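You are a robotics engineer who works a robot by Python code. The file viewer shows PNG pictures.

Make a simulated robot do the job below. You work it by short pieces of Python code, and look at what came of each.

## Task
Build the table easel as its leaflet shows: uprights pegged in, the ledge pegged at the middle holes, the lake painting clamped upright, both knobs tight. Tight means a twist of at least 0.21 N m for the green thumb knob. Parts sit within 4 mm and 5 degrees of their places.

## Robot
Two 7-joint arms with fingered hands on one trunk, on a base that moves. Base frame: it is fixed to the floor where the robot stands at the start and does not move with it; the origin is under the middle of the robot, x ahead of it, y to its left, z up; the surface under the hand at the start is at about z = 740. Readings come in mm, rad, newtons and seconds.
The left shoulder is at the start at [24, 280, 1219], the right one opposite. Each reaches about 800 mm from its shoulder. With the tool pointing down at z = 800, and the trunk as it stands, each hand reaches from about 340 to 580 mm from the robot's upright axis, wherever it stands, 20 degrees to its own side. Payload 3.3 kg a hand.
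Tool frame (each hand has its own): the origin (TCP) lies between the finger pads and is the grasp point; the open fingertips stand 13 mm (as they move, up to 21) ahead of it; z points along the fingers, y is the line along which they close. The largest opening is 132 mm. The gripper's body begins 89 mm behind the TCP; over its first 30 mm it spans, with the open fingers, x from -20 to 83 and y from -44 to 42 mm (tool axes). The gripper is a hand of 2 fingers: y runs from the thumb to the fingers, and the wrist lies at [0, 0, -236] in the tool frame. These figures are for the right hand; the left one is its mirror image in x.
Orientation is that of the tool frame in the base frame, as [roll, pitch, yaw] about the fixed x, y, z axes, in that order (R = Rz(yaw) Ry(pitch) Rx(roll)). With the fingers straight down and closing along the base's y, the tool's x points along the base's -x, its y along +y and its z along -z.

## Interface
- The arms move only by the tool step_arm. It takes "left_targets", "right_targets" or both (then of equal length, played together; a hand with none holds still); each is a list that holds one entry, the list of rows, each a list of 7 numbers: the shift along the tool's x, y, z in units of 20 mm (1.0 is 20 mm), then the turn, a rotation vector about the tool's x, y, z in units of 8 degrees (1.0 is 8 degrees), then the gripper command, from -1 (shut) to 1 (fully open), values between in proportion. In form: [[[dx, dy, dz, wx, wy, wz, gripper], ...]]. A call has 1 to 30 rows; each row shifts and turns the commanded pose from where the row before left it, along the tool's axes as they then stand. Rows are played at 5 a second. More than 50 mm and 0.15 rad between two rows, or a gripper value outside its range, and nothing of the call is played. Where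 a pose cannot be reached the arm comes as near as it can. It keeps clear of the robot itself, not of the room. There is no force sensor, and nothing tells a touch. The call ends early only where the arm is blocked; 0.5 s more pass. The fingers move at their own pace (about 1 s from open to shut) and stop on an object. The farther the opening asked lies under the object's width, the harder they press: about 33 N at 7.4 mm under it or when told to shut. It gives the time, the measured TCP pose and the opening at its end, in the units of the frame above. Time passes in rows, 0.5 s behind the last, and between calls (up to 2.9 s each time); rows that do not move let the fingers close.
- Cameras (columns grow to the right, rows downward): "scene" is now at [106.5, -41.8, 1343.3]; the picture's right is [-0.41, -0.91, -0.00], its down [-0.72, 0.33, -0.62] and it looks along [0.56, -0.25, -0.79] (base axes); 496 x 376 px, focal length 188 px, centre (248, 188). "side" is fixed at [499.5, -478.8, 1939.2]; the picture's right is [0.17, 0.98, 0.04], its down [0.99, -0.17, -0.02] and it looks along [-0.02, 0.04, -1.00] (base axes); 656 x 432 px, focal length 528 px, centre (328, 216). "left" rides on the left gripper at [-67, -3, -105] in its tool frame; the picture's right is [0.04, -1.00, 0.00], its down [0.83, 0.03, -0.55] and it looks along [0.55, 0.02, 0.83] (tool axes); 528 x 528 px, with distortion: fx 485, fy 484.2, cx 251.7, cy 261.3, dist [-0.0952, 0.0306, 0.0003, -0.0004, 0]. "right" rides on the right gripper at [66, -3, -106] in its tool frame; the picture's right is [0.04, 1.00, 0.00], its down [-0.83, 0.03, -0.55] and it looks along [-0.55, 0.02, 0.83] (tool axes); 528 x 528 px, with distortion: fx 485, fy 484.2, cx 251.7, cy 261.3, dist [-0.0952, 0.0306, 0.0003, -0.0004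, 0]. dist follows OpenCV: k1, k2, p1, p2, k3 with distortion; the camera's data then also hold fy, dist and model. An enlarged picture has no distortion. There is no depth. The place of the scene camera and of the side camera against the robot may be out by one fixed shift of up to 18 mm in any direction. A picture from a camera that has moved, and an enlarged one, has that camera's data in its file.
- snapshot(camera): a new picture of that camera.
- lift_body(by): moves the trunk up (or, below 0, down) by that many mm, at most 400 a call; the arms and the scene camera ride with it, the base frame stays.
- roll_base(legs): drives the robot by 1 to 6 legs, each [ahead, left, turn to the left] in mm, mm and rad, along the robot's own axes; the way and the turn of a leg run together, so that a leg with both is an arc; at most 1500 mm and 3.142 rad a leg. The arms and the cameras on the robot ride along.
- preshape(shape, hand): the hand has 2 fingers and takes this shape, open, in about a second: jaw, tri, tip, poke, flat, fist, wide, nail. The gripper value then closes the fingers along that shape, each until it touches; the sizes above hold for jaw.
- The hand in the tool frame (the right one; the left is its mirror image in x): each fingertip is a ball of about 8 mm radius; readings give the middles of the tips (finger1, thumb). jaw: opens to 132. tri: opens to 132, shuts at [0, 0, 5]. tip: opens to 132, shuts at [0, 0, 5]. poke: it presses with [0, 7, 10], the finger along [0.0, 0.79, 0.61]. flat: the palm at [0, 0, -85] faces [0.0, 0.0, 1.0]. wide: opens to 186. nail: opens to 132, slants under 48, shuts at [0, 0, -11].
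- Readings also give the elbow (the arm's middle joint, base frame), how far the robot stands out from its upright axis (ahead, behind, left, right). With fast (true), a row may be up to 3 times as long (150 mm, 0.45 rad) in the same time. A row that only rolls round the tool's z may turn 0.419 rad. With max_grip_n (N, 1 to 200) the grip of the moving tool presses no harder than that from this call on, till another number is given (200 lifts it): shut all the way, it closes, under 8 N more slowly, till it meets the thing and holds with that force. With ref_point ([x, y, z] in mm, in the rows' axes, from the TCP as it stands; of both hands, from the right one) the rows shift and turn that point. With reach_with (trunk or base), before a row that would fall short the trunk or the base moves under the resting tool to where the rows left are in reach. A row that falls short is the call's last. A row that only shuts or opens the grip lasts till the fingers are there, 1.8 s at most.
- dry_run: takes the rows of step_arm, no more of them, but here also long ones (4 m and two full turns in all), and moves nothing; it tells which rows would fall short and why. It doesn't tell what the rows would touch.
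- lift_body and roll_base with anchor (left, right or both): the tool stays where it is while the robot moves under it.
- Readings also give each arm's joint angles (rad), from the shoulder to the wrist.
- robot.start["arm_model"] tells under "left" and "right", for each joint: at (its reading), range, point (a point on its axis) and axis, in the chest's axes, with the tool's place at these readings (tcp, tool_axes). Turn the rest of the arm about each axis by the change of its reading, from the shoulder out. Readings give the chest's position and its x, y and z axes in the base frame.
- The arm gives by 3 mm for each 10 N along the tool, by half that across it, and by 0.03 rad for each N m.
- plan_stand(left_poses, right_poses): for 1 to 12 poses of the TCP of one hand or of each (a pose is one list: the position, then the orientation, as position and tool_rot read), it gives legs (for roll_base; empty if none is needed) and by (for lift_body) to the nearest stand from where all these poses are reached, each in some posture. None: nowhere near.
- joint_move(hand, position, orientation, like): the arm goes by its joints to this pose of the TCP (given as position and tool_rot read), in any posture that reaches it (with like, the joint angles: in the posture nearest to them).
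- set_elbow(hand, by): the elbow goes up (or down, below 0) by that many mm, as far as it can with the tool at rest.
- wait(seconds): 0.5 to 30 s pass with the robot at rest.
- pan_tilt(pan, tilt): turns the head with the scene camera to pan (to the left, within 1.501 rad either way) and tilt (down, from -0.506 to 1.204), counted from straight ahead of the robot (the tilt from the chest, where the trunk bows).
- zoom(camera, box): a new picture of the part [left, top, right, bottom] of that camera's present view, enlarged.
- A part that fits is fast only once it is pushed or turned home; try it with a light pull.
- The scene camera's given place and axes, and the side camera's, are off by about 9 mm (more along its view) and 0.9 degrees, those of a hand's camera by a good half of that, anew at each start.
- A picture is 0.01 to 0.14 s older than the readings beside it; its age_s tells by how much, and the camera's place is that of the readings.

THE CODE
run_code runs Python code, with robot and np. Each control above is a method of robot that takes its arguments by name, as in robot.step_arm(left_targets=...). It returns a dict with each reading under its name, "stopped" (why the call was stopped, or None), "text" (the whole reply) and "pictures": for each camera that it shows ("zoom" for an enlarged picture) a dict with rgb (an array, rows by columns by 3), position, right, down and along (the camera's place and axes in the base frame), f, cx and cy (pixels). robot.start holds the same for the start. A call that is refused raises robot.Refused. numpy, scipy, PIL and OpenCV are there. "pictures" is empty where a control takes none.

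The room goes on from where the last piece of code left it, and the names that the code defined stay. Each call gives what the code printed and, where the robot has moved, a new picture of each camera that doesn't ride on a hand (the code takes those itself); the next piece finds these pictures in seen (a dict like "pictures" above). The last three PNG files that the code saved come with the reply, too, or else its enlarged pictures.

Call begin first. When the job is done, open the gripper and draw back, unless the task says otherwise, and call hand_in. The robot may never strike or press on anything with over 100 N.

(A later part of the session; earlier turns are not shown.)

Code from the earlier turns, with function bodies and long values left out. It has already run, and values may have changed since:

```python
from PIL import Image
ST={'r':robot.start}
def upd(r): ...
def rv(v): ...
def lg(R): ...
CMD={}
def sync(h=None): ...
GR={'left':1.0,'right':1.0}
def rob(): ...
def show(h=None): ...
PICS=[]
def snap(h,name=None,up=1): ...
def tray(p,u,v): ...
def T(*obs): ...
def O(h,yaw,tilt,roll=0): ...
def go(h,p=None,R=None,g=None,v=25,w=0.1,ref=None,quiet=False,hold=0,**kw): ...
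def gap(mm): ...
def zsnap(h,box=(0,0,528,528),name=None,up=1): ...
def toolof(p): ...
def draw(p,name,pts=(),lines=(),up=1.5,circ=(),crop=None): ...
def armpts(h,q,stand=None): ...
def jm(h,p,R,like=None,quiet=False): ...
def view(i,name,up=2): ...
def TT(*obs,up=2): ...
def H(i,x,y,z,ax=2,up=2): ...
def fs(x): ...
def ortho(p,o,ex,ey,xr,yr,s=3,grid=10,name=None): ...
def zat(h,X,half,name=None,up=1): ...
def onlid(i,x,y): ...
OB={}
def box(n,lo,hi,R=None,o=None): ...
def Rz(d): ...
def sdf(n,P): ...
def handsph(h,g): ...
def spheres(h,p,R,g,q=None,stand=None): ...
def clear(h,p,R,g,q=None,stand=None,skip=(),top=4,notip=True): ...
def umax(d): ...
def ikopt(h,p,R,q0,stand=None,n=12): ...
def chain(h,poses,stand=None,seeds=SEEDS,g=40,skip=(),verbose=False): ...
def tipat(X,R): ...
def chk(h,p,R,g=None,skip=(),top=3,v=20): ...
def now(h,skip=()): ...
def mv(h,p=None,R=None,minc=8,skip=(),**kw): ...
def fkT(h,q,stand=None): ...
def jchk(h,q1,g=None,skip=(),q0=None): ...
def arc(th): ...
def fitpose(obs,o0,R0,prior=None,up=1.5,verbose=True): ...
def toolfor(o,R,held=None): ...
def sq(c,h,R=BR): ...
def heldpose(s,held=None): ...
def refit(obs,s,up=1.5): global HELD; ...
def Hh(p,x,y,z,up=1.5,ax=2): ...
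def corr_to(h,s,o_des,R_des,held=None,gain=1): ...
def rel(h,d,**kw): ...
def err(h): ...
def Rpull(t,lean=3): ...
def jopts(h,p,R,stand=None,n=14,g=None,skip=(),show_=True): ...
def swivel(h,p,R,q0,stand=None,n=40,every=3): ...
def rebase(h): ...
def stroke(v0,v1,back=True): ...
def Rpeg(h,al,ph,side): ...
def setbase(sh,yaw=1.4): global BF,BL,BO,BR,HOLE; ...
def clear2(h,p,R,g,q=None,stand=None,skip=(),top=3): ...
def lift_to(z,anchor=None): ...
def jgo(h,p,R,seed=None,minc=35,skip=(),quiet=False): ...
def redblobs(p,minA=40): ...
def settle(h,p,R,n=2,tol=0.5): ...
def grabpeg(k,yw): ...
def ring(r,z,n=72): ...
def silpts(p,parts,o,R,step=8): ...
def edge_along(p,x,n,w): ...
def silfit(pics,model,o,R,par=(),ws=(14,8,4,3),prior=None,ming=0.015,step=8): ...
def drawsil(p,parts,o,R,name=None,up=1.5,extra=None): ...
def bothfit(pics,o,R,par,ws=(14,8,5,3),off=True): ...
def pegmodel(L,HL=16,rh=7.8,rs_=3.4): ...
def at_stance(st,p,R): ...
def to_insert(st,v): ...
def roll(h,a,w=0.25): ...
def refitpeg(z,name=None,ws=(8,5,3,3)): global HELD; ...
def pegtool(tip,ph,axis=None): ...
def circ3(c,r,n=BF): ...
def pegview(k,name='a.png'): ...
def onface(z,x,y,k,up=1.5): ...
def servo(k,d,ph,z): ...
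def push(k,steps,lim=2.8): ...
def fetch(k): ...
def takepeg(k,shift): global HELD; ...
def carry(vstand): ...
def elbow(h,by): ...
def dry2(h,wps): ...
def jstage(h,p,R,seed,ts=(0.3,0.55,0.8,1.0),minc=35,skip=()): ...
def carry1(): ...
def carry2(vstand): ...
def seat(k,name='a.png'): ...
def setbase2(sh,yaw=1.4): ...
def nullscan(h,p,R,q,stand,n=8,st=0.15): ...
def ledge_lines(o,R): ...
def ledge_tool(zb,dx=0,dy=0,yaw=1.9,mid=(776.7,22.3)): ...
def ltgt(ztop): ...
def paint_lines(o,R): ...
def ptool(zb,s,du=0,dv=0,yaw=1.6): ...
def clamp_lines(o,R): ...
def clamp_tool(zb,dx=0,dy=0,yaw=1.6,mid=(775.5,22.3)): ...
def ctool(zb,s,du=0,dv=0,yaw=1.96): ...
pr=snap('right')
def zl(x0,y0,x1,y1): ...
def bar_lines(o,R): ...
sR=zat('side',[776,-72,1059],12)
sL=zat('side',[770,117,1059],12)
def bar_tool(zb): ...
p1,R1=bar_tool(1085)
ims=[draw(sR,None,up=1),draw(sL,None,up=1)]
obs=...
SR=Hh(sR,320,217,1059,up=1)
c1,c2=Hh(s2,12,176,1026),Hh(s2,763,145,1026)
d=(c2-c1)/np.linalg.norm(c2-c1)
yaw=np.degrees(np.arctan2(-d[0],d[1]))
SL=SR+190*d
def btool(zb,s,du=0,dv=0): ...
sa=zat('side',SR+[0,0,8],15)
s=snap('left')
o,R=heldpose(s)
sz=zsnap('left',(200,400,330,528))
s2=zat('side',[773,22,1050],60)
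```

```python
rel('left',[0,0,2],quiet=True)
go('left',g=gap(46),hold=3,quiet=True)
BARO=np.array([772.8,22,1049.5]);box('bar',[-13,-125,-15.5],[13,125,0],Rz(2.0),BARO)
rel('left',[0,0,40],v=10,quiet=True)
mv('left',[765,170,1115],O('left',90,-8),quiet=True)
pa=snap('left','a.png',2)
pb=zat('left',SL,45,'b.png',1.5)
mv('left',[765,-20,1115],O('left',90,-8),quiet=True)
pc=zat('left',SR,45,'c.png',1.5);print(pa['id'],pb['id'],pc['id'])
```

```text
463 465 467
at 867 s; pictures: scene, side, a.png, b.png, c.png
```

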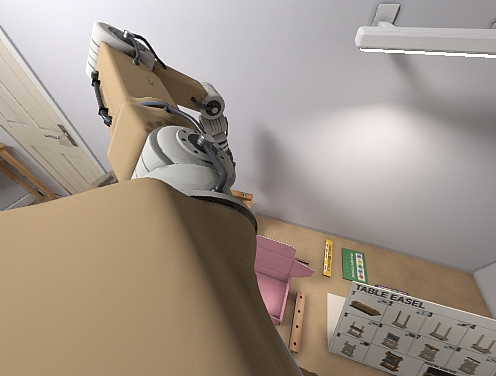

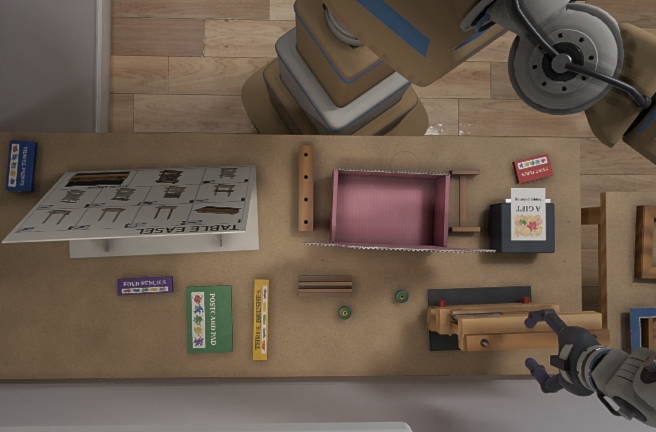

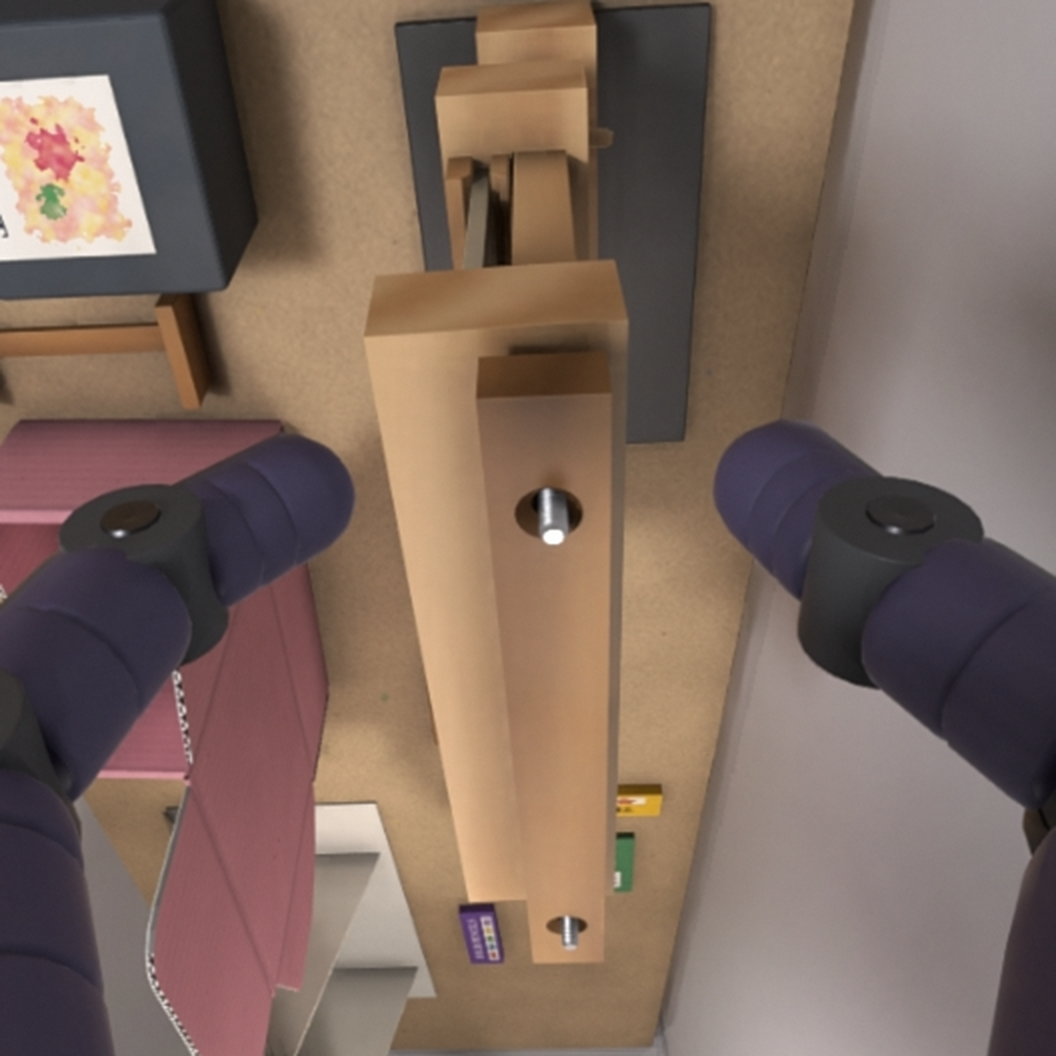

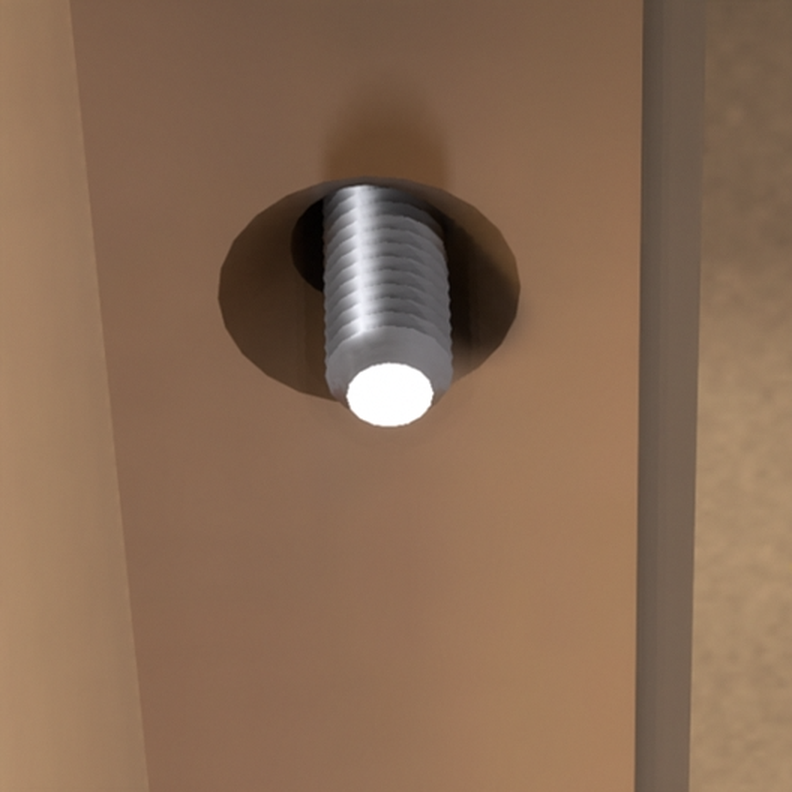

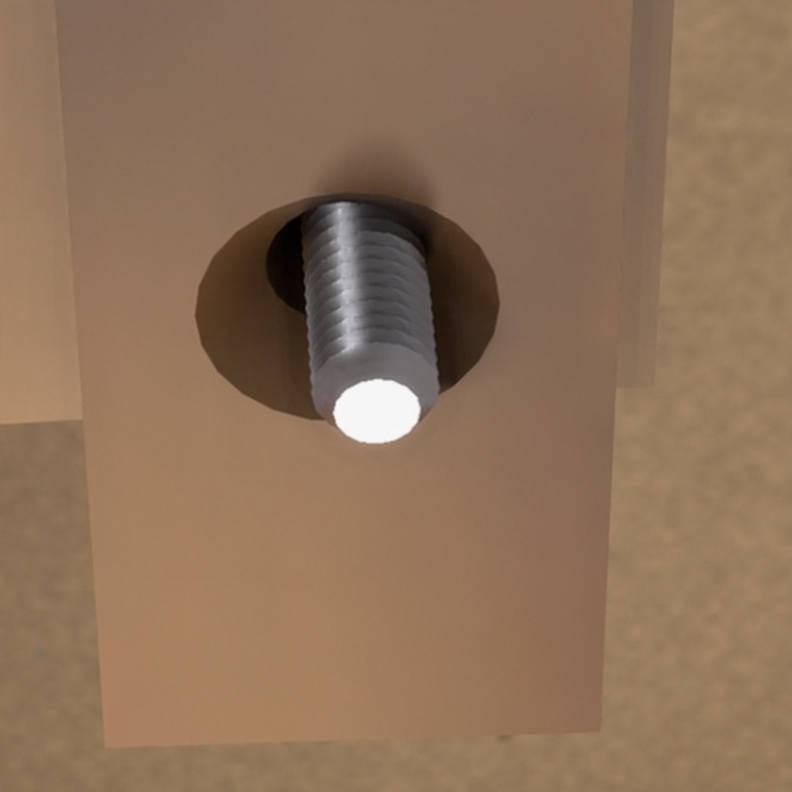

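```python
print(T((pb,(390+.5)/1.5-.5,(395+.5)/1.5-.5),(PICS[463],553/2,537/2)), Hh(pb,390,395,1059), Hh(pc,377,411,1059), H(463,571,947,1059))
box('pholder',[685,-395,740],[735,-276,746]);box('pholder2',[699,-395,740],[724,-276,771])
u_,v_,d_=rob();q0=np.array(ST['r']['left_joint angles'])
for nm,K in (('knobA',[769.4,-290,752]),('knobB',[732.4,-161.3,752])):
    for st in [(u_,v_,d_),(175,-350,-45),(176,-400,-35)]:
      for cz in (1260,1330):
        out=[]
        for yw in (180,135,45,0):
            R_=O('left',yw,0);ps=[(tipat(K,R_)+[0,0,100],R_),(tipat(K,R_),R_)]
            b=chain('left',ps,stand=(*st,cz),seeds=[[1.2,1,-2,1.1,-0.7,0.1,0.5]],g=40,skip=(nm,))
            out.append((yw,round(b[1],2),clear('left',*ps[1],40,b[3][-1],(*st,cz),skip=(nm,'table'),top=2)))
        print(nm,np.round(st),cz);[print('    ',x) for x in out]
```

```text
(array([ 763.6,  248.9, 1202.5]), array([0., 0.])) [ 769.2  117.1 1059. ] [ 775.3  -73.7 1059. ] [ 775.6  -69.2 1059. ]
knobA [ 179. -278.  -55.] 1260
     (180, 0.33, [(27, 'pholder', 'tip'), (36, 'pholder2', 'finger')])
     (135, 0.33, [(7, 'pholder', 'tip'), (7, 'pholder2', 'finger')])
     (45, 0.33, [(9, 'pholder', 'tip'), (13, 'pholder2', 'finger')])
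     (0, 0.33, [(27, 'pholder', 'tip'), (36, 'pholder2', 'finger')])
knobA [ 179. -278.  -55.] 1330
     (180, 0.47, [(27, 'pholder', 'tip'), (36, 'pholder2', 'finger')])
     (135, 0.47, [(7, 'pholder', 'tip'), (7, 'pholder2', 'finger')])
     (45, 0.46, [(9, 'pholder', 'tip'), (13, 'pholder2', 'finger')])
     (0, 0.46, [(27, 'pholder', 'tip'), (36, 'pholder2', 'finger')])
knobA [ 175 -350  -45] 1260
     (180, 0.35, [(27, 'pholder', 'tip'), (36, 'pholder2', 'finger')])
     (135, 0.35, [(7, 'pholder', 'tip'), (7, 'pholder2', 'finger')])
     (45, 0.35, [(9, 'pholder', 'tip'), (13, 'pholder2', 'finger')])
     (0, 0.35, [(27, 'pholder', 'tip'), (36, 'pholder2', 'finger')])
knobA [ 175 -350  -45] 1330
     (180, 0.46, [(27, 'pholder', 'tip'), (36, 'pholder2', 'finger')])
     (135, 0.46, [(7, 'pholder', 'tip'), (7, 'pholder2', 'finger')])
     (45, 0.47, [(9, 'pholder', 'tip'), (13, 'pholder2', 'finger')])
     (0, 0.47, [(27, 'pholder', 'tip'), (36, 'pholder2', 'finger')])
knobA [ 176 -400  -35] 1260
     (180, 0.36, [(27, 'pholder', 'tip'), (36, 'pholder2', 'finger')])
     (135, 0.36, [(7, 'pholder', 'tip'), (7, 'pholder2', 'finger')])
     (45, 0.36, [(9, 'pholder', 'tip'), (13, 'pholder2', 'finger')])
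     (0, 0.36, [(27, 'pholder', 'tip'), (36, 'pholder2', 'finger')])
knobA [ 176 -400  -35] 1330
     (180, 0.35, [(27, 'pholder', 'tip'), (34, 'lid', 'forearm')])
     (135, 0.35, [(7, 'pholder', 'tip'), (7, 'pholder2', 'finger')])
     (45, 0.34, [(9, 'pholder', 'tip'), (13, 'pholder2', 'finger')])
     (0, 0.34, [(27, 'pholder', 'tip'), (35, 'lid', 'forearm')])
knobB [ 179. -278.  -55.] 1260
     (180, 0.32, [(-3, 'bar', 'wrist'), (3, 'clamp', 'wrist')])
     (135, 0.32, [(-2, 'bar', 'wrist'), (3, 'clamp', 'wrist')])
     (45, 0.32, [(-6, 'ledge', 'camera'), (-3, 'bar', 'wrist')])
     (0, 0.32, [(-2, 'bar', 'wrist'), (3, 'clamp', 'wrist')])
knobB [ 179. -278.  -55.] 1330
     (180, 0.55, [(-5, 'bar', 'wrist'), (5, 'clamp', 'wrist')])
     (135, 0.56, [(-4, 'bar', 'wrist'), (5, 'clamp', 'wrist')])
     (45, 0.56, [(-6, 'ledge', 'camera'), (-4, 'bar', 'wrist')])
     (0, 0.55, [(-3, 'bar', 'wrist'), (4, 'clamp', 'wrist')])
knobB [ 175 -350  -45] 1260
     (180, 0.29, [(-5, 'bar', 'wrist'), (6, 'clamp', 'wrist')])
     (135, 0.29, [(-4, 'bar', 'wrist'), (6, 'clamp', 'wrist')])
     (45, 0.29, [(-6, 'ledge', 'camera'), (-4, 'bar', 'wrist')])
     (0, 0.29, [(-4, 'bar', 'wrist'), (6, 'clamp', 'wrist')])
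knobB [ 175 -350  -45] 1330
     (180, 0.51, [(-4, 'bar', 'wrist'), (7, 'clamp', 'wrist')])
     (135, 0.51, [(-4, 'bar', 'wrist'), (7, 'clamp', 'wrist')])
     (45, 0.51, [(-6, 'ledge', 'camera'), (-4, 'bar', 'wrist')])
     (0, 0.52, [(-2, 'bar', 'wrist'), (7, 'clamp', 'wrist')])
knobB [ 176 -400  -35] 1260
     (180, 0.32, [(-2, 'bar', 'wrist'), (8, 'clamp', 'wrist')])
     (135, 0.31, [(-2, 'bar', 'wrist'), (8, 'clamp', 'wrist')])
     (45, 0.31, [(-6, 'ledge', 'camera'), (-2, 'bar', 'wrist')])
     (0, 0.32, [(0, 'bar', 'wrist'), (8, 'clamp', 'wrist')])
knobB [ 176 -400  -35] 1330
     (180, 0.49, [(1, 'bar', 'wrist'), (10, 'clamp', 'wrist')])
     (135, 0.48, [(1, 'bar', 'wrist'), (10, 'clamp', 'wrist')])
     (45, 0.48, [(-6, 'ledge', 'camera'), (1, 'bar', 'wrist')])
     (0, 0.5, [(6, 'bar', 'wrist'), (9, 'clamp', 'wrist')])
at 867 s; pictures: none, as the robot has not moved
```

```python
KA=np.array([769.4,-290,752.]);Rk=O('left',180,0)
mv('left',[765,-260,1110],O('left',90,-8),quiet=True)
mv('left',[769,-290,950],Rk,g=gap(42),quiet=True)
lift_to(1300,anchor='left');rebase('left')
mv('left',tipat(KA,Rk)+[0,0,60],Rk,quiet=True)
s1=zat('left',KA+[0,0,6],60,'a.png',1.5)
mv('left',tipat(KA,Rk)+[0,0,24],Rk,quiet=True,minc=3)
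s=settle('left',tipat(KA,Rk)+[0,0,24],Rk,n=3)
s2=zat('left',KA+[0,0,6],80,'b.png',1.5);print(toolof(s2)[0],s1['id'],s2['id'])
s3=zat('side',KA+[0,0,6],14,'c.png',1.5)
```

```text
[ 769.1 -290.   781.2] 470 476
at 881 s; pictures: scene, side, a.png, b.png, c.png
```

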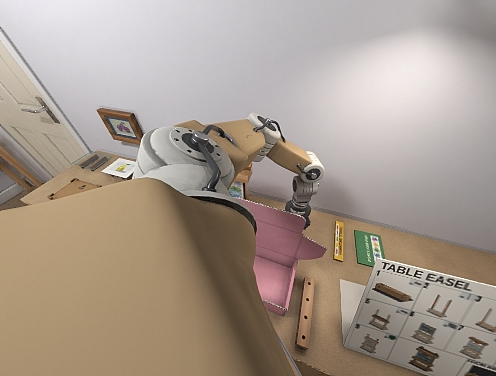

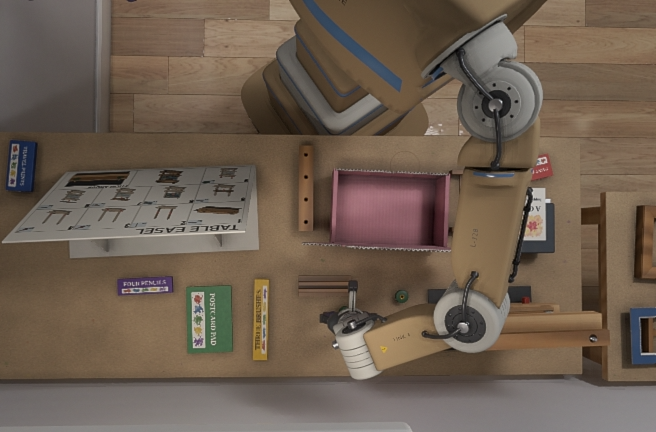

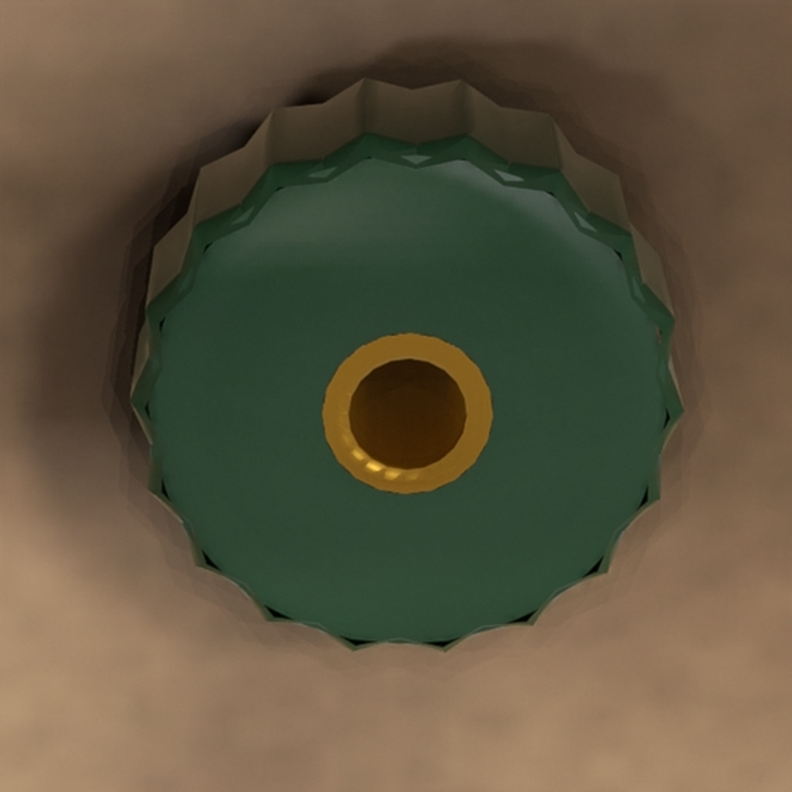

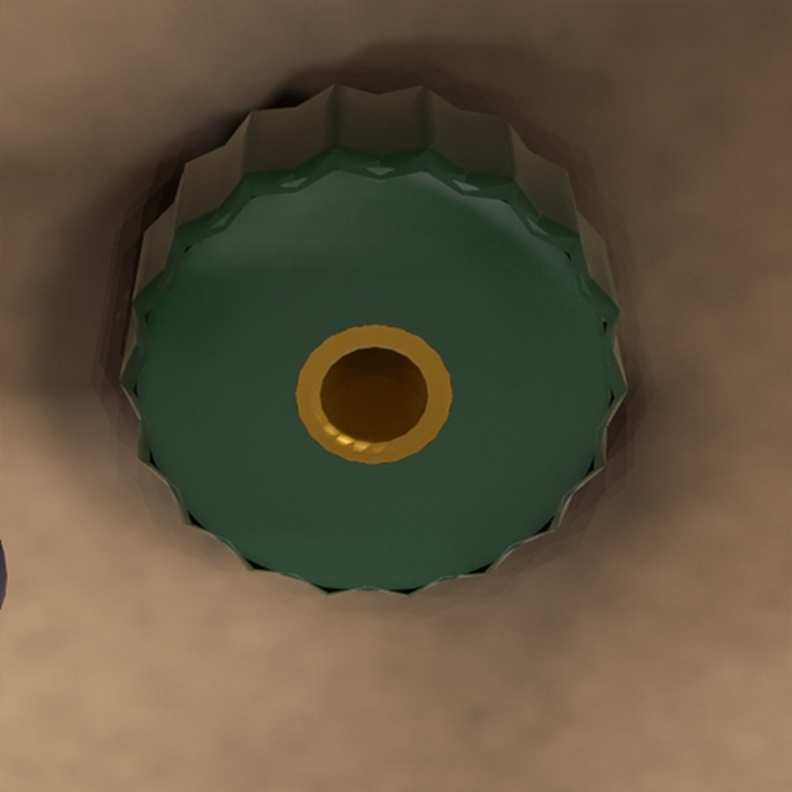

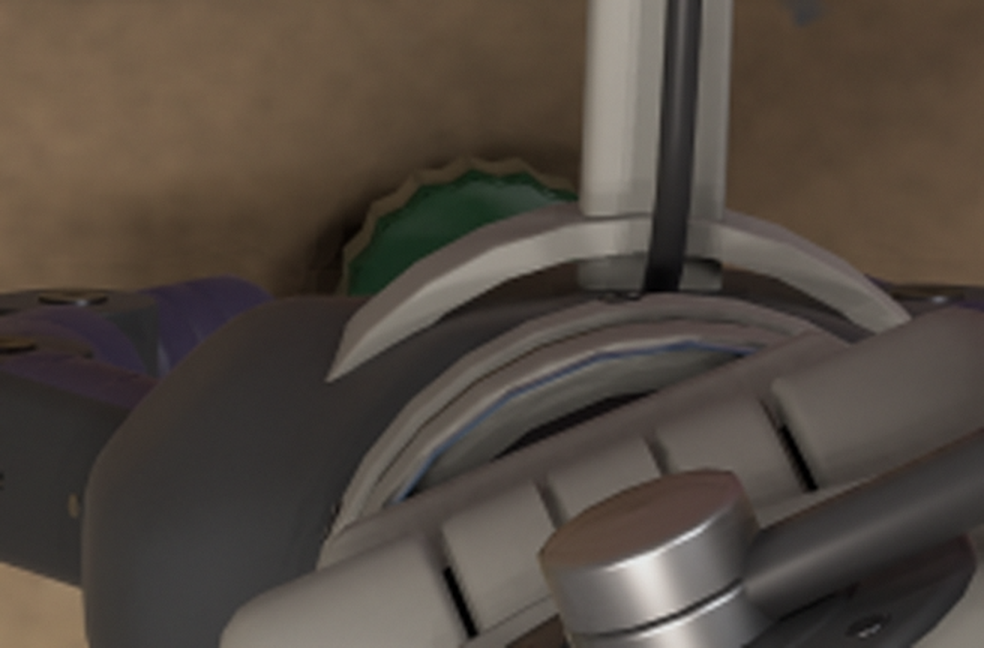

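```python
print(Hh(s1,407.5,413,758),Hh(s2,374,394,758),'ridge span',Hh(s2,120,382,757),Hh(s2,627,391,757))
rel('left',[0,0,10],quiet=True)
roll('left',np.pi);show('left')
s4=zat('left',KA+[0,0,6],80,'a.png',1.5);print(toolof(s4)[0])
```

```text
[ 770.2 -289.4  758. ] [ 769.1 -291.2  758. ] ridge span [ 768.3 -306.   757. ] [ 769.8 -276.5  757. ]
left [ 769.1 -290.1  792.3] z [-0.0, 0.0, -1.0] y [0.0, 1.0, 0.0] gap 41.3  err [-1.3 -1.1 -0.1] rot(mrad) [ 4.4  7.3 -0.5] 
   q [1.33, 0.93, -2.16, 1.3, -0.77, 0.05, -1.76] elb [ 705.5 -156.3 1243.9]
robot [ 179.3 -278.4  -55.1] chest z 1304.4 t 884.2 stopped None
[ 769.  -289.8  792.3]
at 884 s; pictures: scene, side, a.png
```

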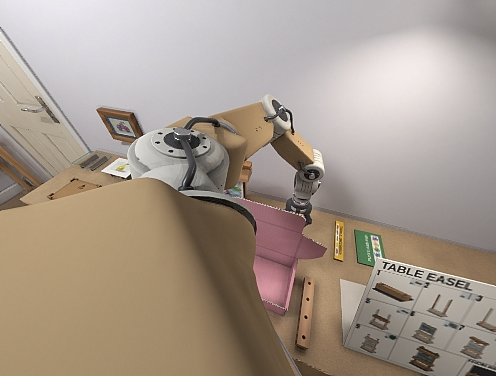

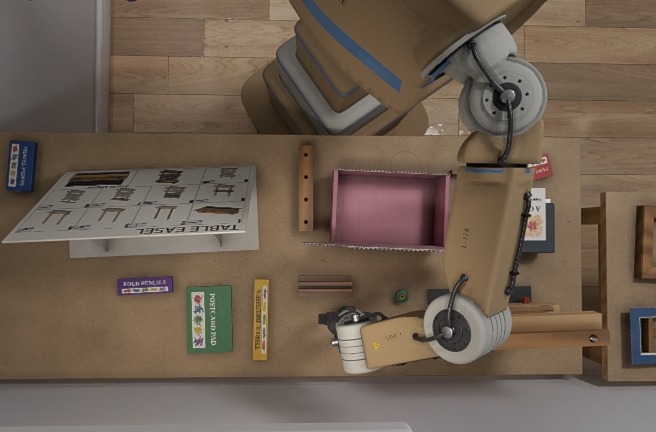

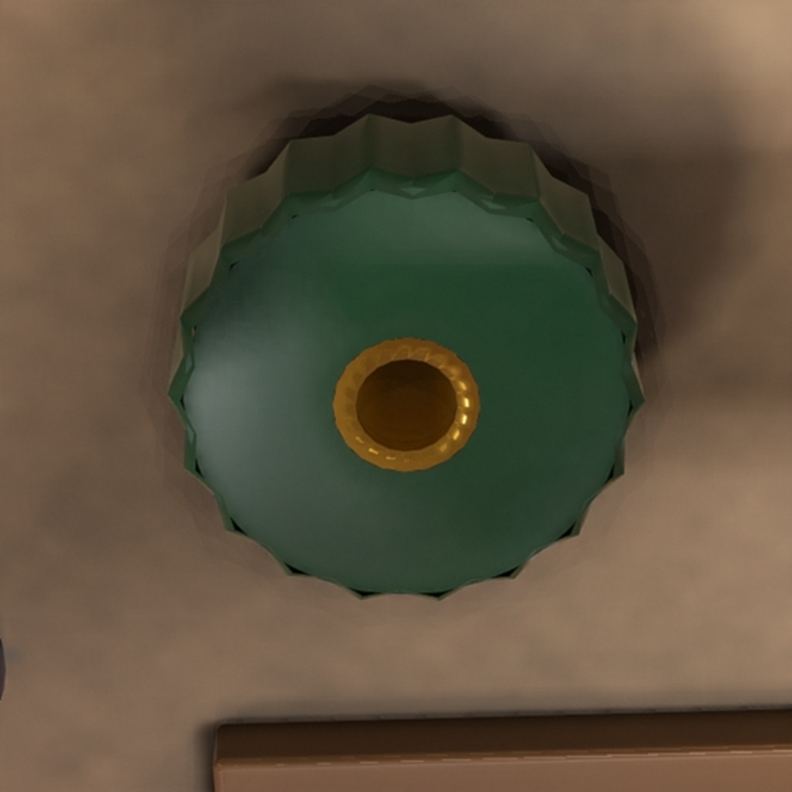

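```python
def uv(p,x,y,up=1.5): return (p,(x+.5)/up-.5,(y+.5)/up-.5)
K,e=T(uv(s1,407.5,413),uv(s2,374,394),uv(s4,406.5,404));print(K,e)
def intool(p,x,y,zt,up=1.5):
    "point of the picture on the plane z=zt of the tool frame, in tool coordinates"
    o_,d_=tray(*uv(p,x,y,up));tp,tR=toolof(p);o_=tR.T@(o_-tp);d_=tR.T@d_;return o_+d_*(zt-o_[2])/d_[2]
def knob_lines(c,R=np.eye(3),h=(0,)):
    return [[np.array(c)+R@np.array([r*np.cos(t),r*np.sin(t),-z]) for t in np.linspace(0,2*np.pi,25)] for r,z in((4.6,0),(14.6,1),(14.6,11))]
Rk=O('left',0,0);kt=tipat(np.r_[K[:2],752.3],Rk)+Rk@[0,0.55,0]
go('left',kt+[0,0,12],Rk,v=10,quiet=True);s=settle('left',kt+[0,0,12],Rk,n=3)
rel('left',[0,0,-12],v=4,quiet=True)
s5=zsnap('left',(170,160,350,340));tp,tR=toolof(s5);print(tp-kt,np.degrees(lg(tR@Rk.T)),err('left'))
draw(s5,'a.png',lines=knob_lines(np.r_[(tp+tR@[0,-0.55,0])[:2],K[2]]),up=1.5);
```

```text
[ 769.4 -290.4  758.5] [1.2 0.9 0.3]
[ 0.3  0.9 -0.3] [-0.   0.2  0.1] [-0.2  0.1 -1.7  0.3  4.3  1.1]
at 888 s; pictures: scene, side, a.png
```

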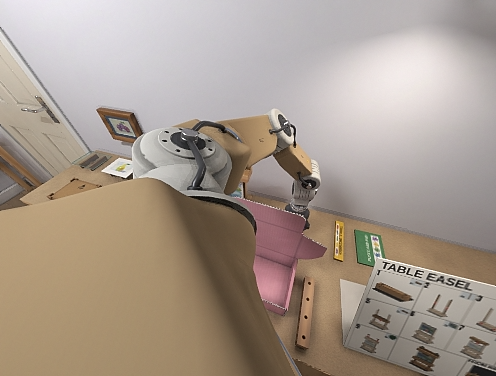

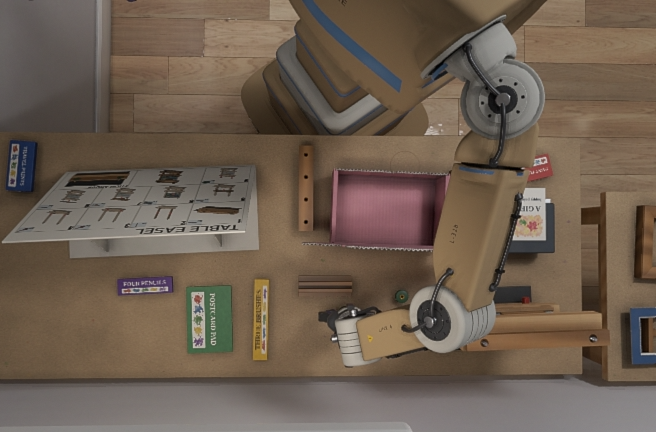

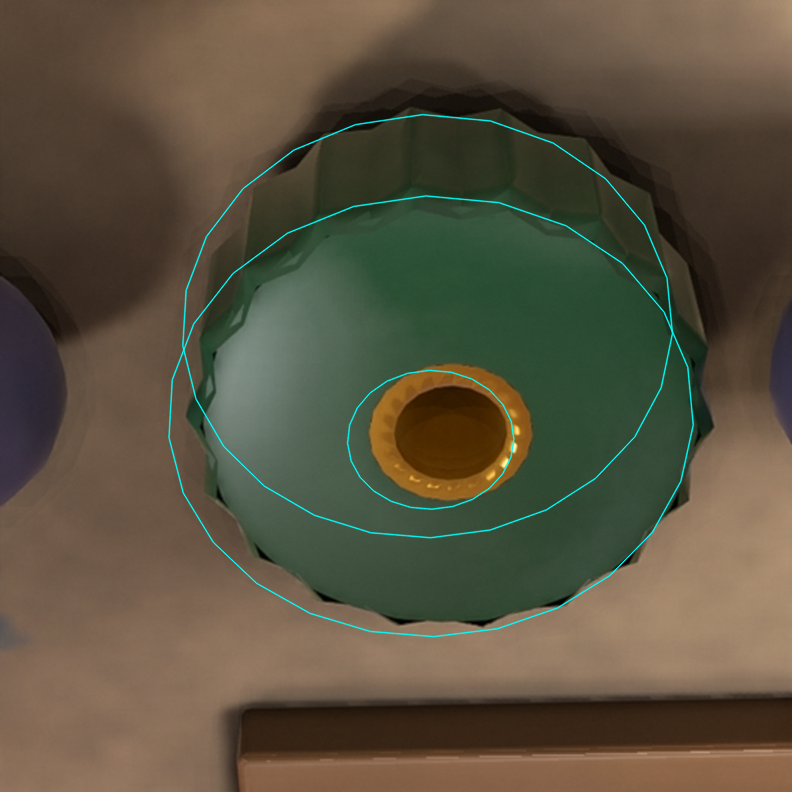

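```python
rel('left',Rk@[-0.4,-1.4,0],quiet=True)
go('left',g=-1,hold=5,max_grip_n=15)
s6=zsnap('left',(170,160,350,340));tp,tR=toolof(s6);zt=(tR.T@(np.r_[tp[:2],758.5]-tp))[2];print(zt,ST['r']['left_fingertips'])
del OB['knobA']
rel('left',[0,0,12],v=4,quiet=True);rel('left',[0,0,60],v=15)
s7=zsnap('left',(170,160,350,340));tp,tR=toolof(s7)
a=draw(s6,None,up=1.5);b=draw(s7,None,lines=knob_lines(tp+tR@[0,-0.55,zt]),up=1.5);Image.fromarray(np.concatenate([a,b],1)).save('a.png')
```

```text
left [ 769.5 -290.   759. ] z [-0.0, 0.0, -1.0] y [-0.0, 1.0, 0.0] gap 24.5  err [-1.3  0.3  0.2] rot(mrad) [1.5 1.3 1.1] 
   q [1.22, 0.86, -2.16, 1.16, -0.69, 0.09, -1.77] elb [ 698.2 -174.  1219.2]
robot [ 179.3 -278.4  -55.1] chest z 1304.5 t 890.7 stopped None
0.1705251004732405 [[0.2, 19.8, 5.6], [-0.2, -19.1, 4.5]]
left [ 770.9 -289.8  830.5] z [-0.0, -0.0, -1.0] y [-0.0, 1.0, -0.0] gap 24.5  err [ 0.1  0.5 -0.3] rot(mrad) [0.3 1.3 1.1] 
   q [1.44, 1.01, -2.13, 1.42, -0.88, 0.02, -1.74] elb [ 708.4 -142.6 1265.2]
robot [ 179.3 -278.4  -55.1] chest z 1304.5 t 892.9 stopped None
at 893 s; pictures: scene, side, a.png
```

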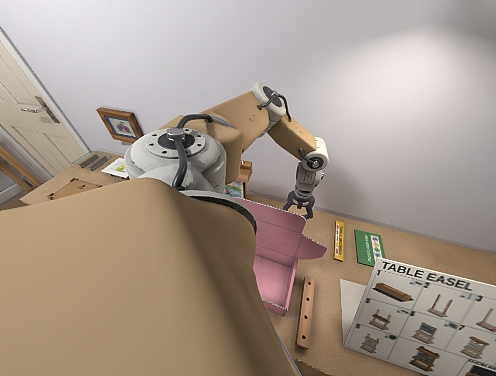

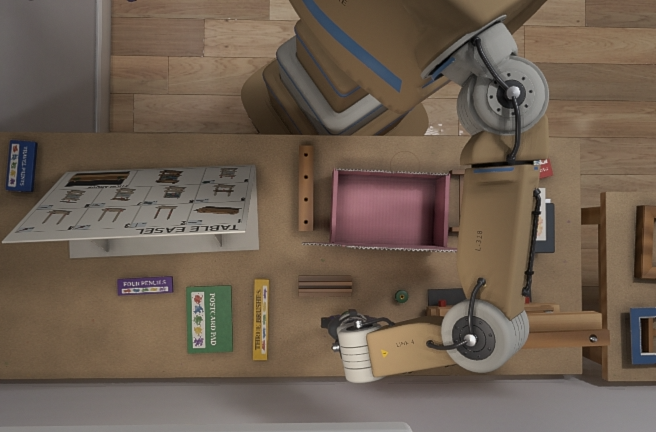

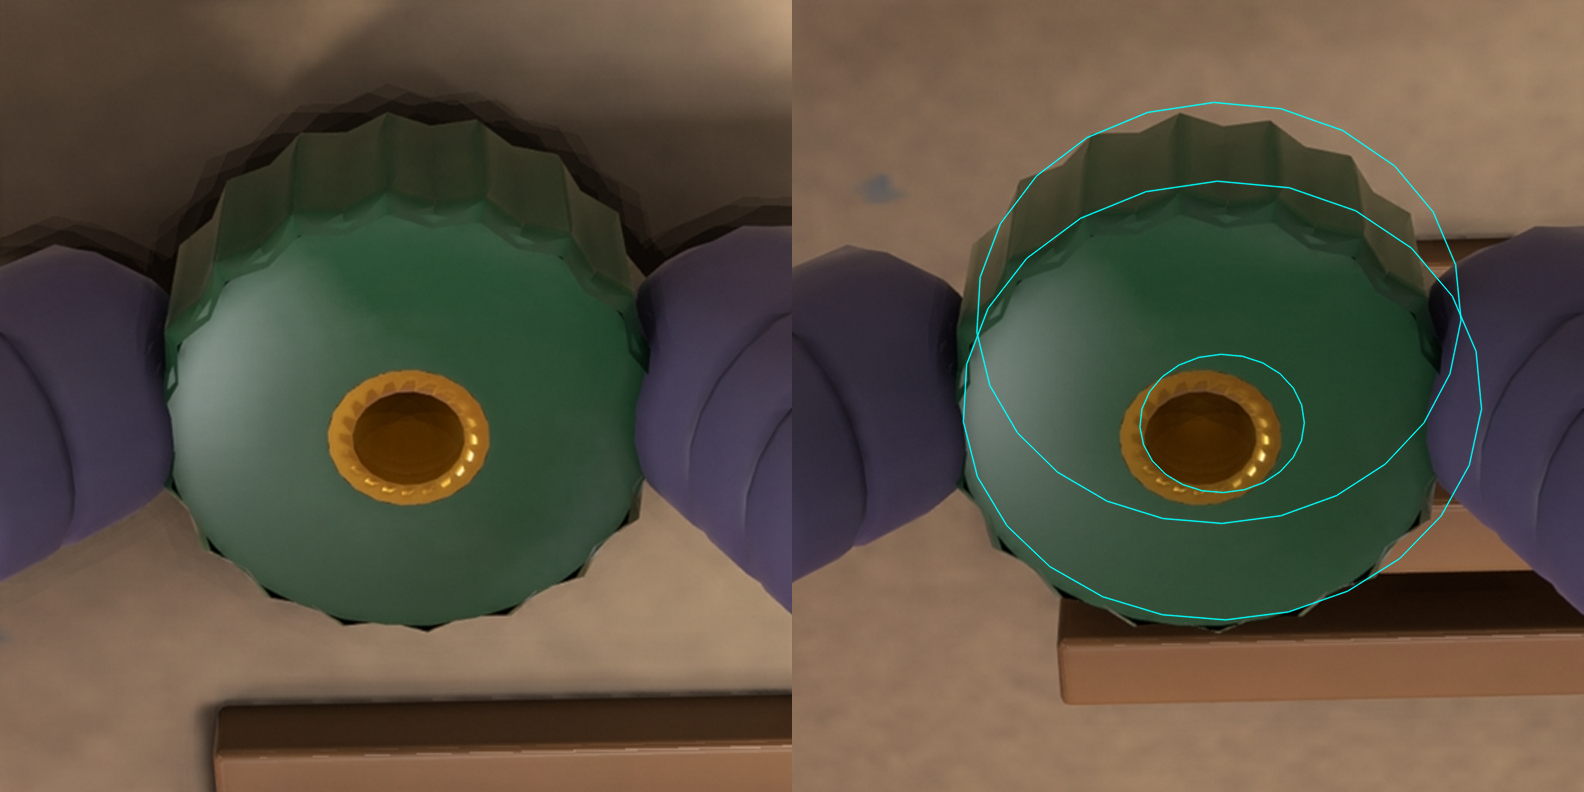

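```python
KH=intool(s7,408,437,-0.4);print('knob top centre in tool',KH)
mv('left',[769,-290,940],v=20,quiet=True)
lift_to(1470);rebase('left');rebase('right')
Rk=O('left',90,0)
mv('left',[775,-200,1105],Rk,v=20,quiet=True)
tg=([510,-350,1120],O('right',226,-42));print(chk('right',*tg),dry2('right',[tg]),CMD['right'][0])
mv('right',*tg,minc=25)
pr=snap('right');Image.fromarray(pr['rgb'][::-1,::-1]).resize((792,792),Image.LANCZOS).save('a.png')
```

```text
knob top centre in tool [ 0.4  0.7 -0.4]
[(116, 'lid', 'tip'), (133, 'leaflet', 'tip'), (230, 'leafrib2', 'tip')] right hand would fall short: row 12 (row 12: the arm would meet the robot's body; short by 8.0 mm and 0.017 rad; the last pose is in reach with the trunk moved  [ 229.6 -719.5 1310.7]
NOT MOVED [(116, 'lid', 'tip'), (133, 'leaflet', 'tip'), (230, 'leafrib2', 'tip')] right hand would fall short: row 12 (row 12: the arm would meet the robot's body; short by 8.0 mm and 0.017 rad; the last pose is in reach with the trunk moved by -50.0 mm; with reach_with the robot looks for a place from which the rows are in reach)
right fingertips at the last pose, as now bent (base frame): [[402.0, -372.0, 1117.0], [490.0, -491.0, 1117.0]]
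Traceback (most recent call last):
  File "code195", line 8, in <module>
    mv('right',*tg,minc=25)
    ~~^^^^^^^^^^^^^^^^^^^^^
  File "code34", line 15, in mv
    if c[0][0]<minc or not ok: print('NOT MOVED',c,tx[:400]);raise RuntimeError('check')
                                                             ^^^^^^^^^^^^^^^^^^^^^^^^^^^
RuntimeError: check
at 901 s; pictures: scene, side
```

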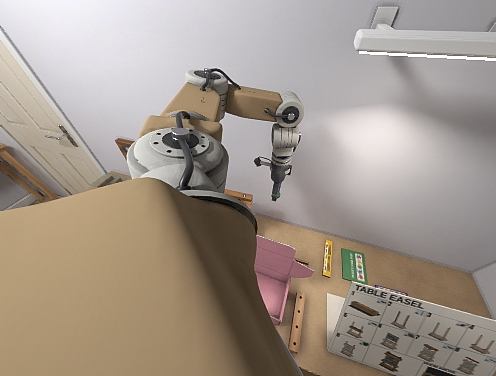

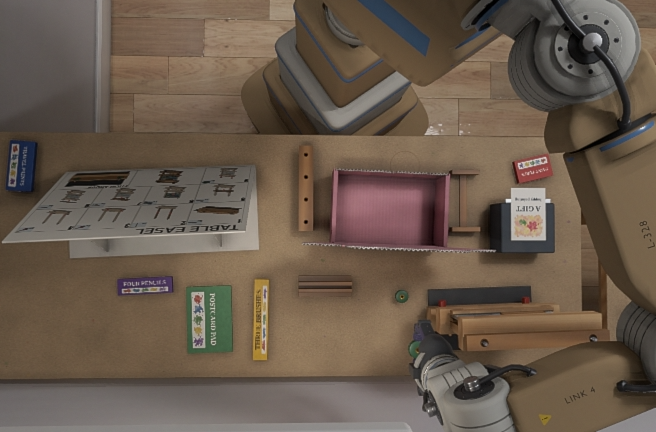

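```python
tg=([510,-400,1115],O('right',230,-42))
mv('right',*tg,minc=25,quiet=True)
SR=np.array([775.7,-73.2,1059.]);SL=np.array([769.3,117.0,1059.])
Rk=O('left',90,0)
def knob_tool(S_,zb,R): return np.r_[S_[:2],zb+18.5]-R@KH
mv('left',knob_tool(SR,1075,Rk),Rk,v=15,quiet=True)
s=settle('left',knob_tool(SR,1075,Rk),Rk,n=2)
pr=zat('right',SR+[0,0,8],44)
def flip(im): return np.ascontiguousarray(im[::-1,::-1])
tp,tR=toolof(s);kc=tp+tR@KH;print(kc,err('left'))
Image.fromarray(flip(draw(pr,None,lines=knob_lines(kc),pts=[SR],up=1.5))).save('a.png')
sl=zsnap('left',(170,110,350,290));draw(sl,'b.png',pts=[SR],up=1.5)
ss=zat('side',SR+[0,0,15],18);draw(ss,'c.png',lines=knob_lines(kc),pts=[SR],up=1.5);
```

```text
[ 775.6  -73.4 1093.8] [-0.1 -0.2  2.1  0.4  1.4  2.3]
at 908 s; pictures: scene, side, a.png, b.png, c.png
```

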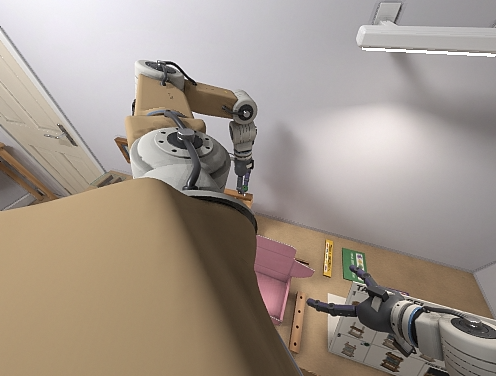

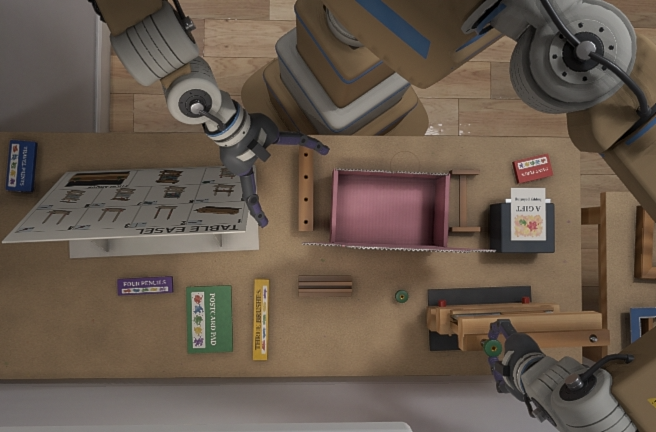

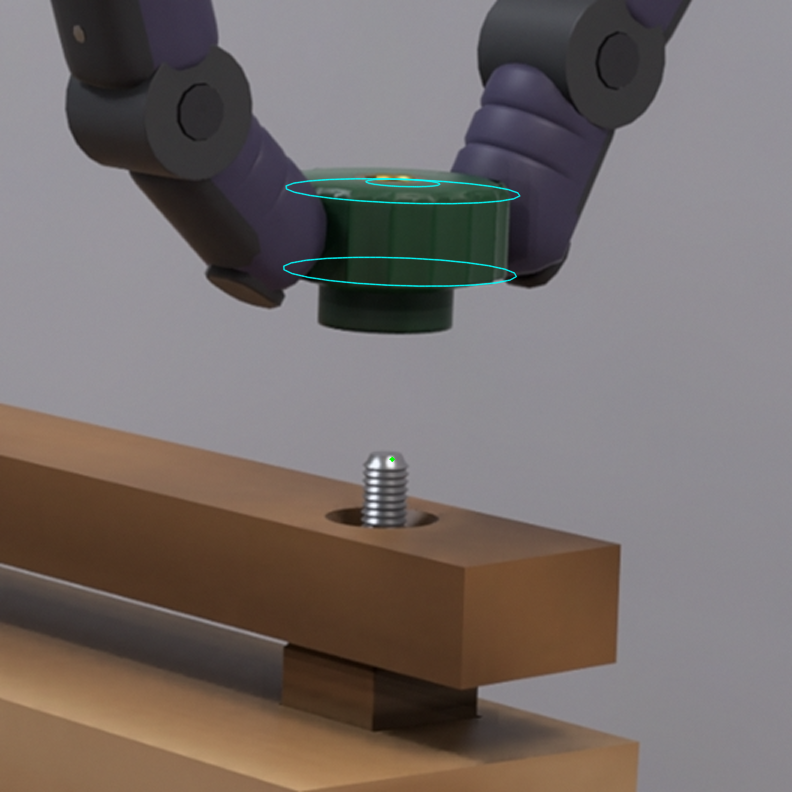

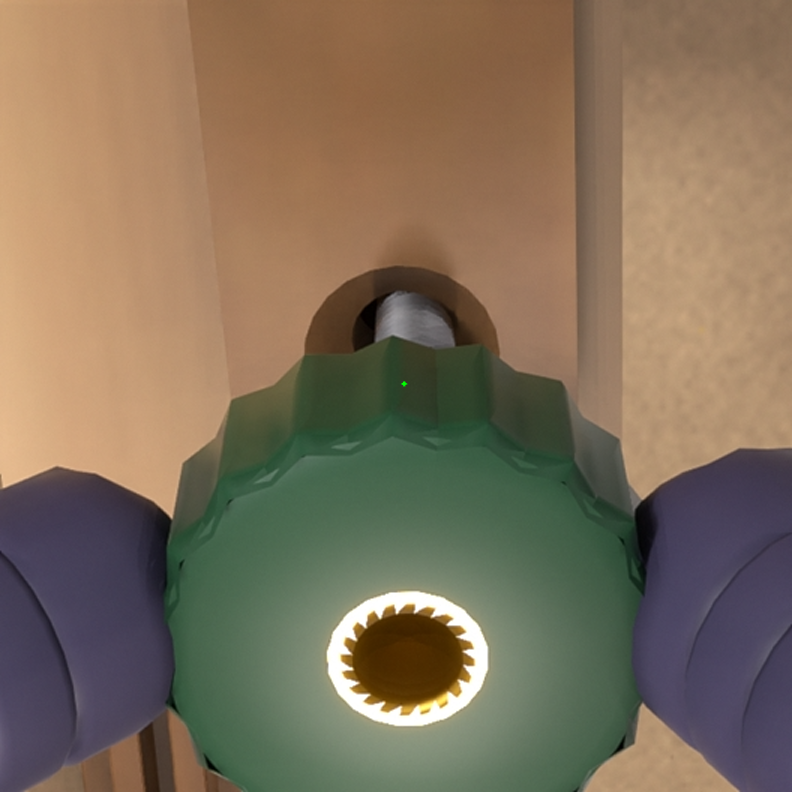

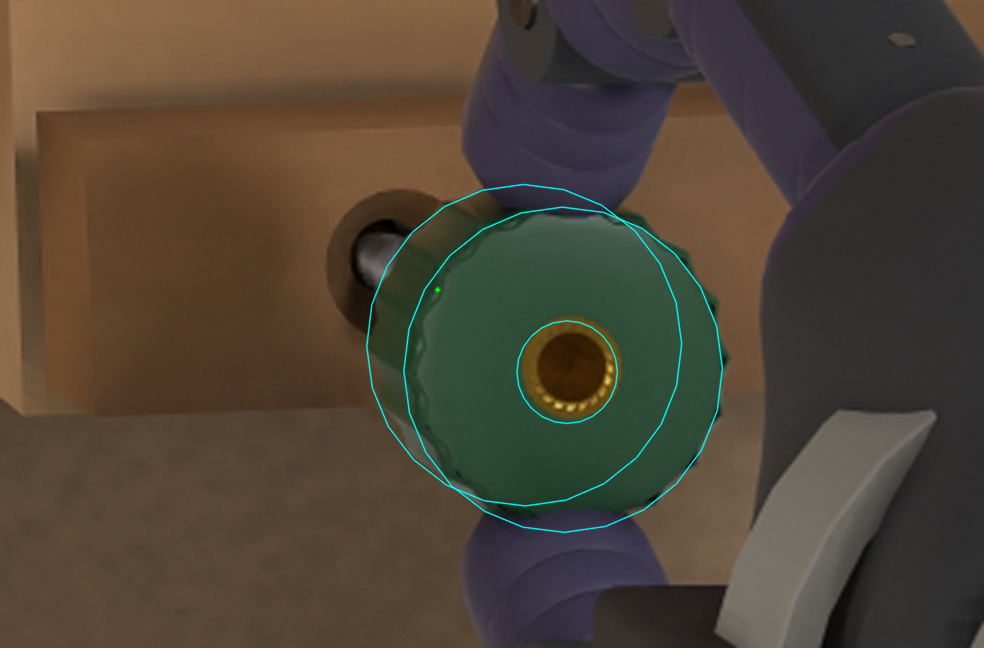

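```python
def turn(a,dz=0,ref=(0,0,0),w=0.14,h='left'):
    "turn by a about the tool's z through the tool point ref, sinking dz along it"
    n=int(np.ceil(abs(a)/w));d=a/n;Q=rv([0,0,d]);ref=np.array(ref,float);sh=ref-Q@ref+[0,0,dz/n]
    row=[*(sh/20).tolist(),0,0,float(d/np.radians(8)),float(GR[h])]
    for i in range(0,n,30):
        m=min(30,n-i);r=upd(robot.step_arm(**{h+'_targets':[[row]*m]}))
        if r['stopped']: print('STOPPED',r['stopped']);show(h);sync(h);raise RuntimeError('stopped')
        p,R=CMD[h]
        for k in range(m): p=p+R@sh;R=R@Q
        CMD[h]=(p,R)
def q7(): return ST['r']['left_joint angles'][6]
print(q7(),ST['r']["left joints allow a turn about the tool's z of"])
turn(-(2.65-q7()),ref=KH);show('left');print(ST['r']["left joints allow a turn about the tool's z of"])
rel('left',[0.9,-0.2,-12],v=4,quiet=True)
def look(S_,name='a.png',side=True):
    s=snap('left');tp,tR=toolof(s);kc=tp+tR@KH
    pr=zat('right',S_+[0,0,4],44);a=flip(draw(pr,None,lines=[[S_+[0,0,-12],S_+[0,0,30]]],up=1.5))
    sl=zsnap('left',(170,110,350,290));b=draw(sl,None,up=1.5)
    Image.fromarray(np.concatenate([a,b],1)).save(name)
    if side: ss=zat('side',S_+[0,0,10],18);draw(ss,'c.png',lines=knob_lines(np.r_[S_[:2],kc[2]]),up=1.5)
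    print('knob top',np.round(kc,1),'err',np.round(err('left'),1),'q7',q7(),'gap',ST['r']['left_finger_gap']);return pr,sl
look(SR);
```

```text
-0.646 [2.269, -3.665]
left [ 772.3  -73.  1092.7] z [0.0, -0.0, -1.0] y [0.99, 0.15, -0.0] gap 24.5  err [-2.6  0.6  1.4] rot(mrad) [-3.6  0.6 -0.7] 
   q [1.32, 1.8, -1.64, 1.78, -1.24, -0.01, 2.66] elb [ 632.8   62.9 1468.1]
robot [ 179.3 -278.4  -55.1] chest z 1458.8 t 913.7 stopped None
[5.585, -0.349]
knob top [ 776.   -73.4 1080.6] err [-1.4 -0.3  1.  -1.8  2.1 -0.7] q7 2.651 gap 24.5
at 915 s; pictures: scene, side, a.png, c.png
```

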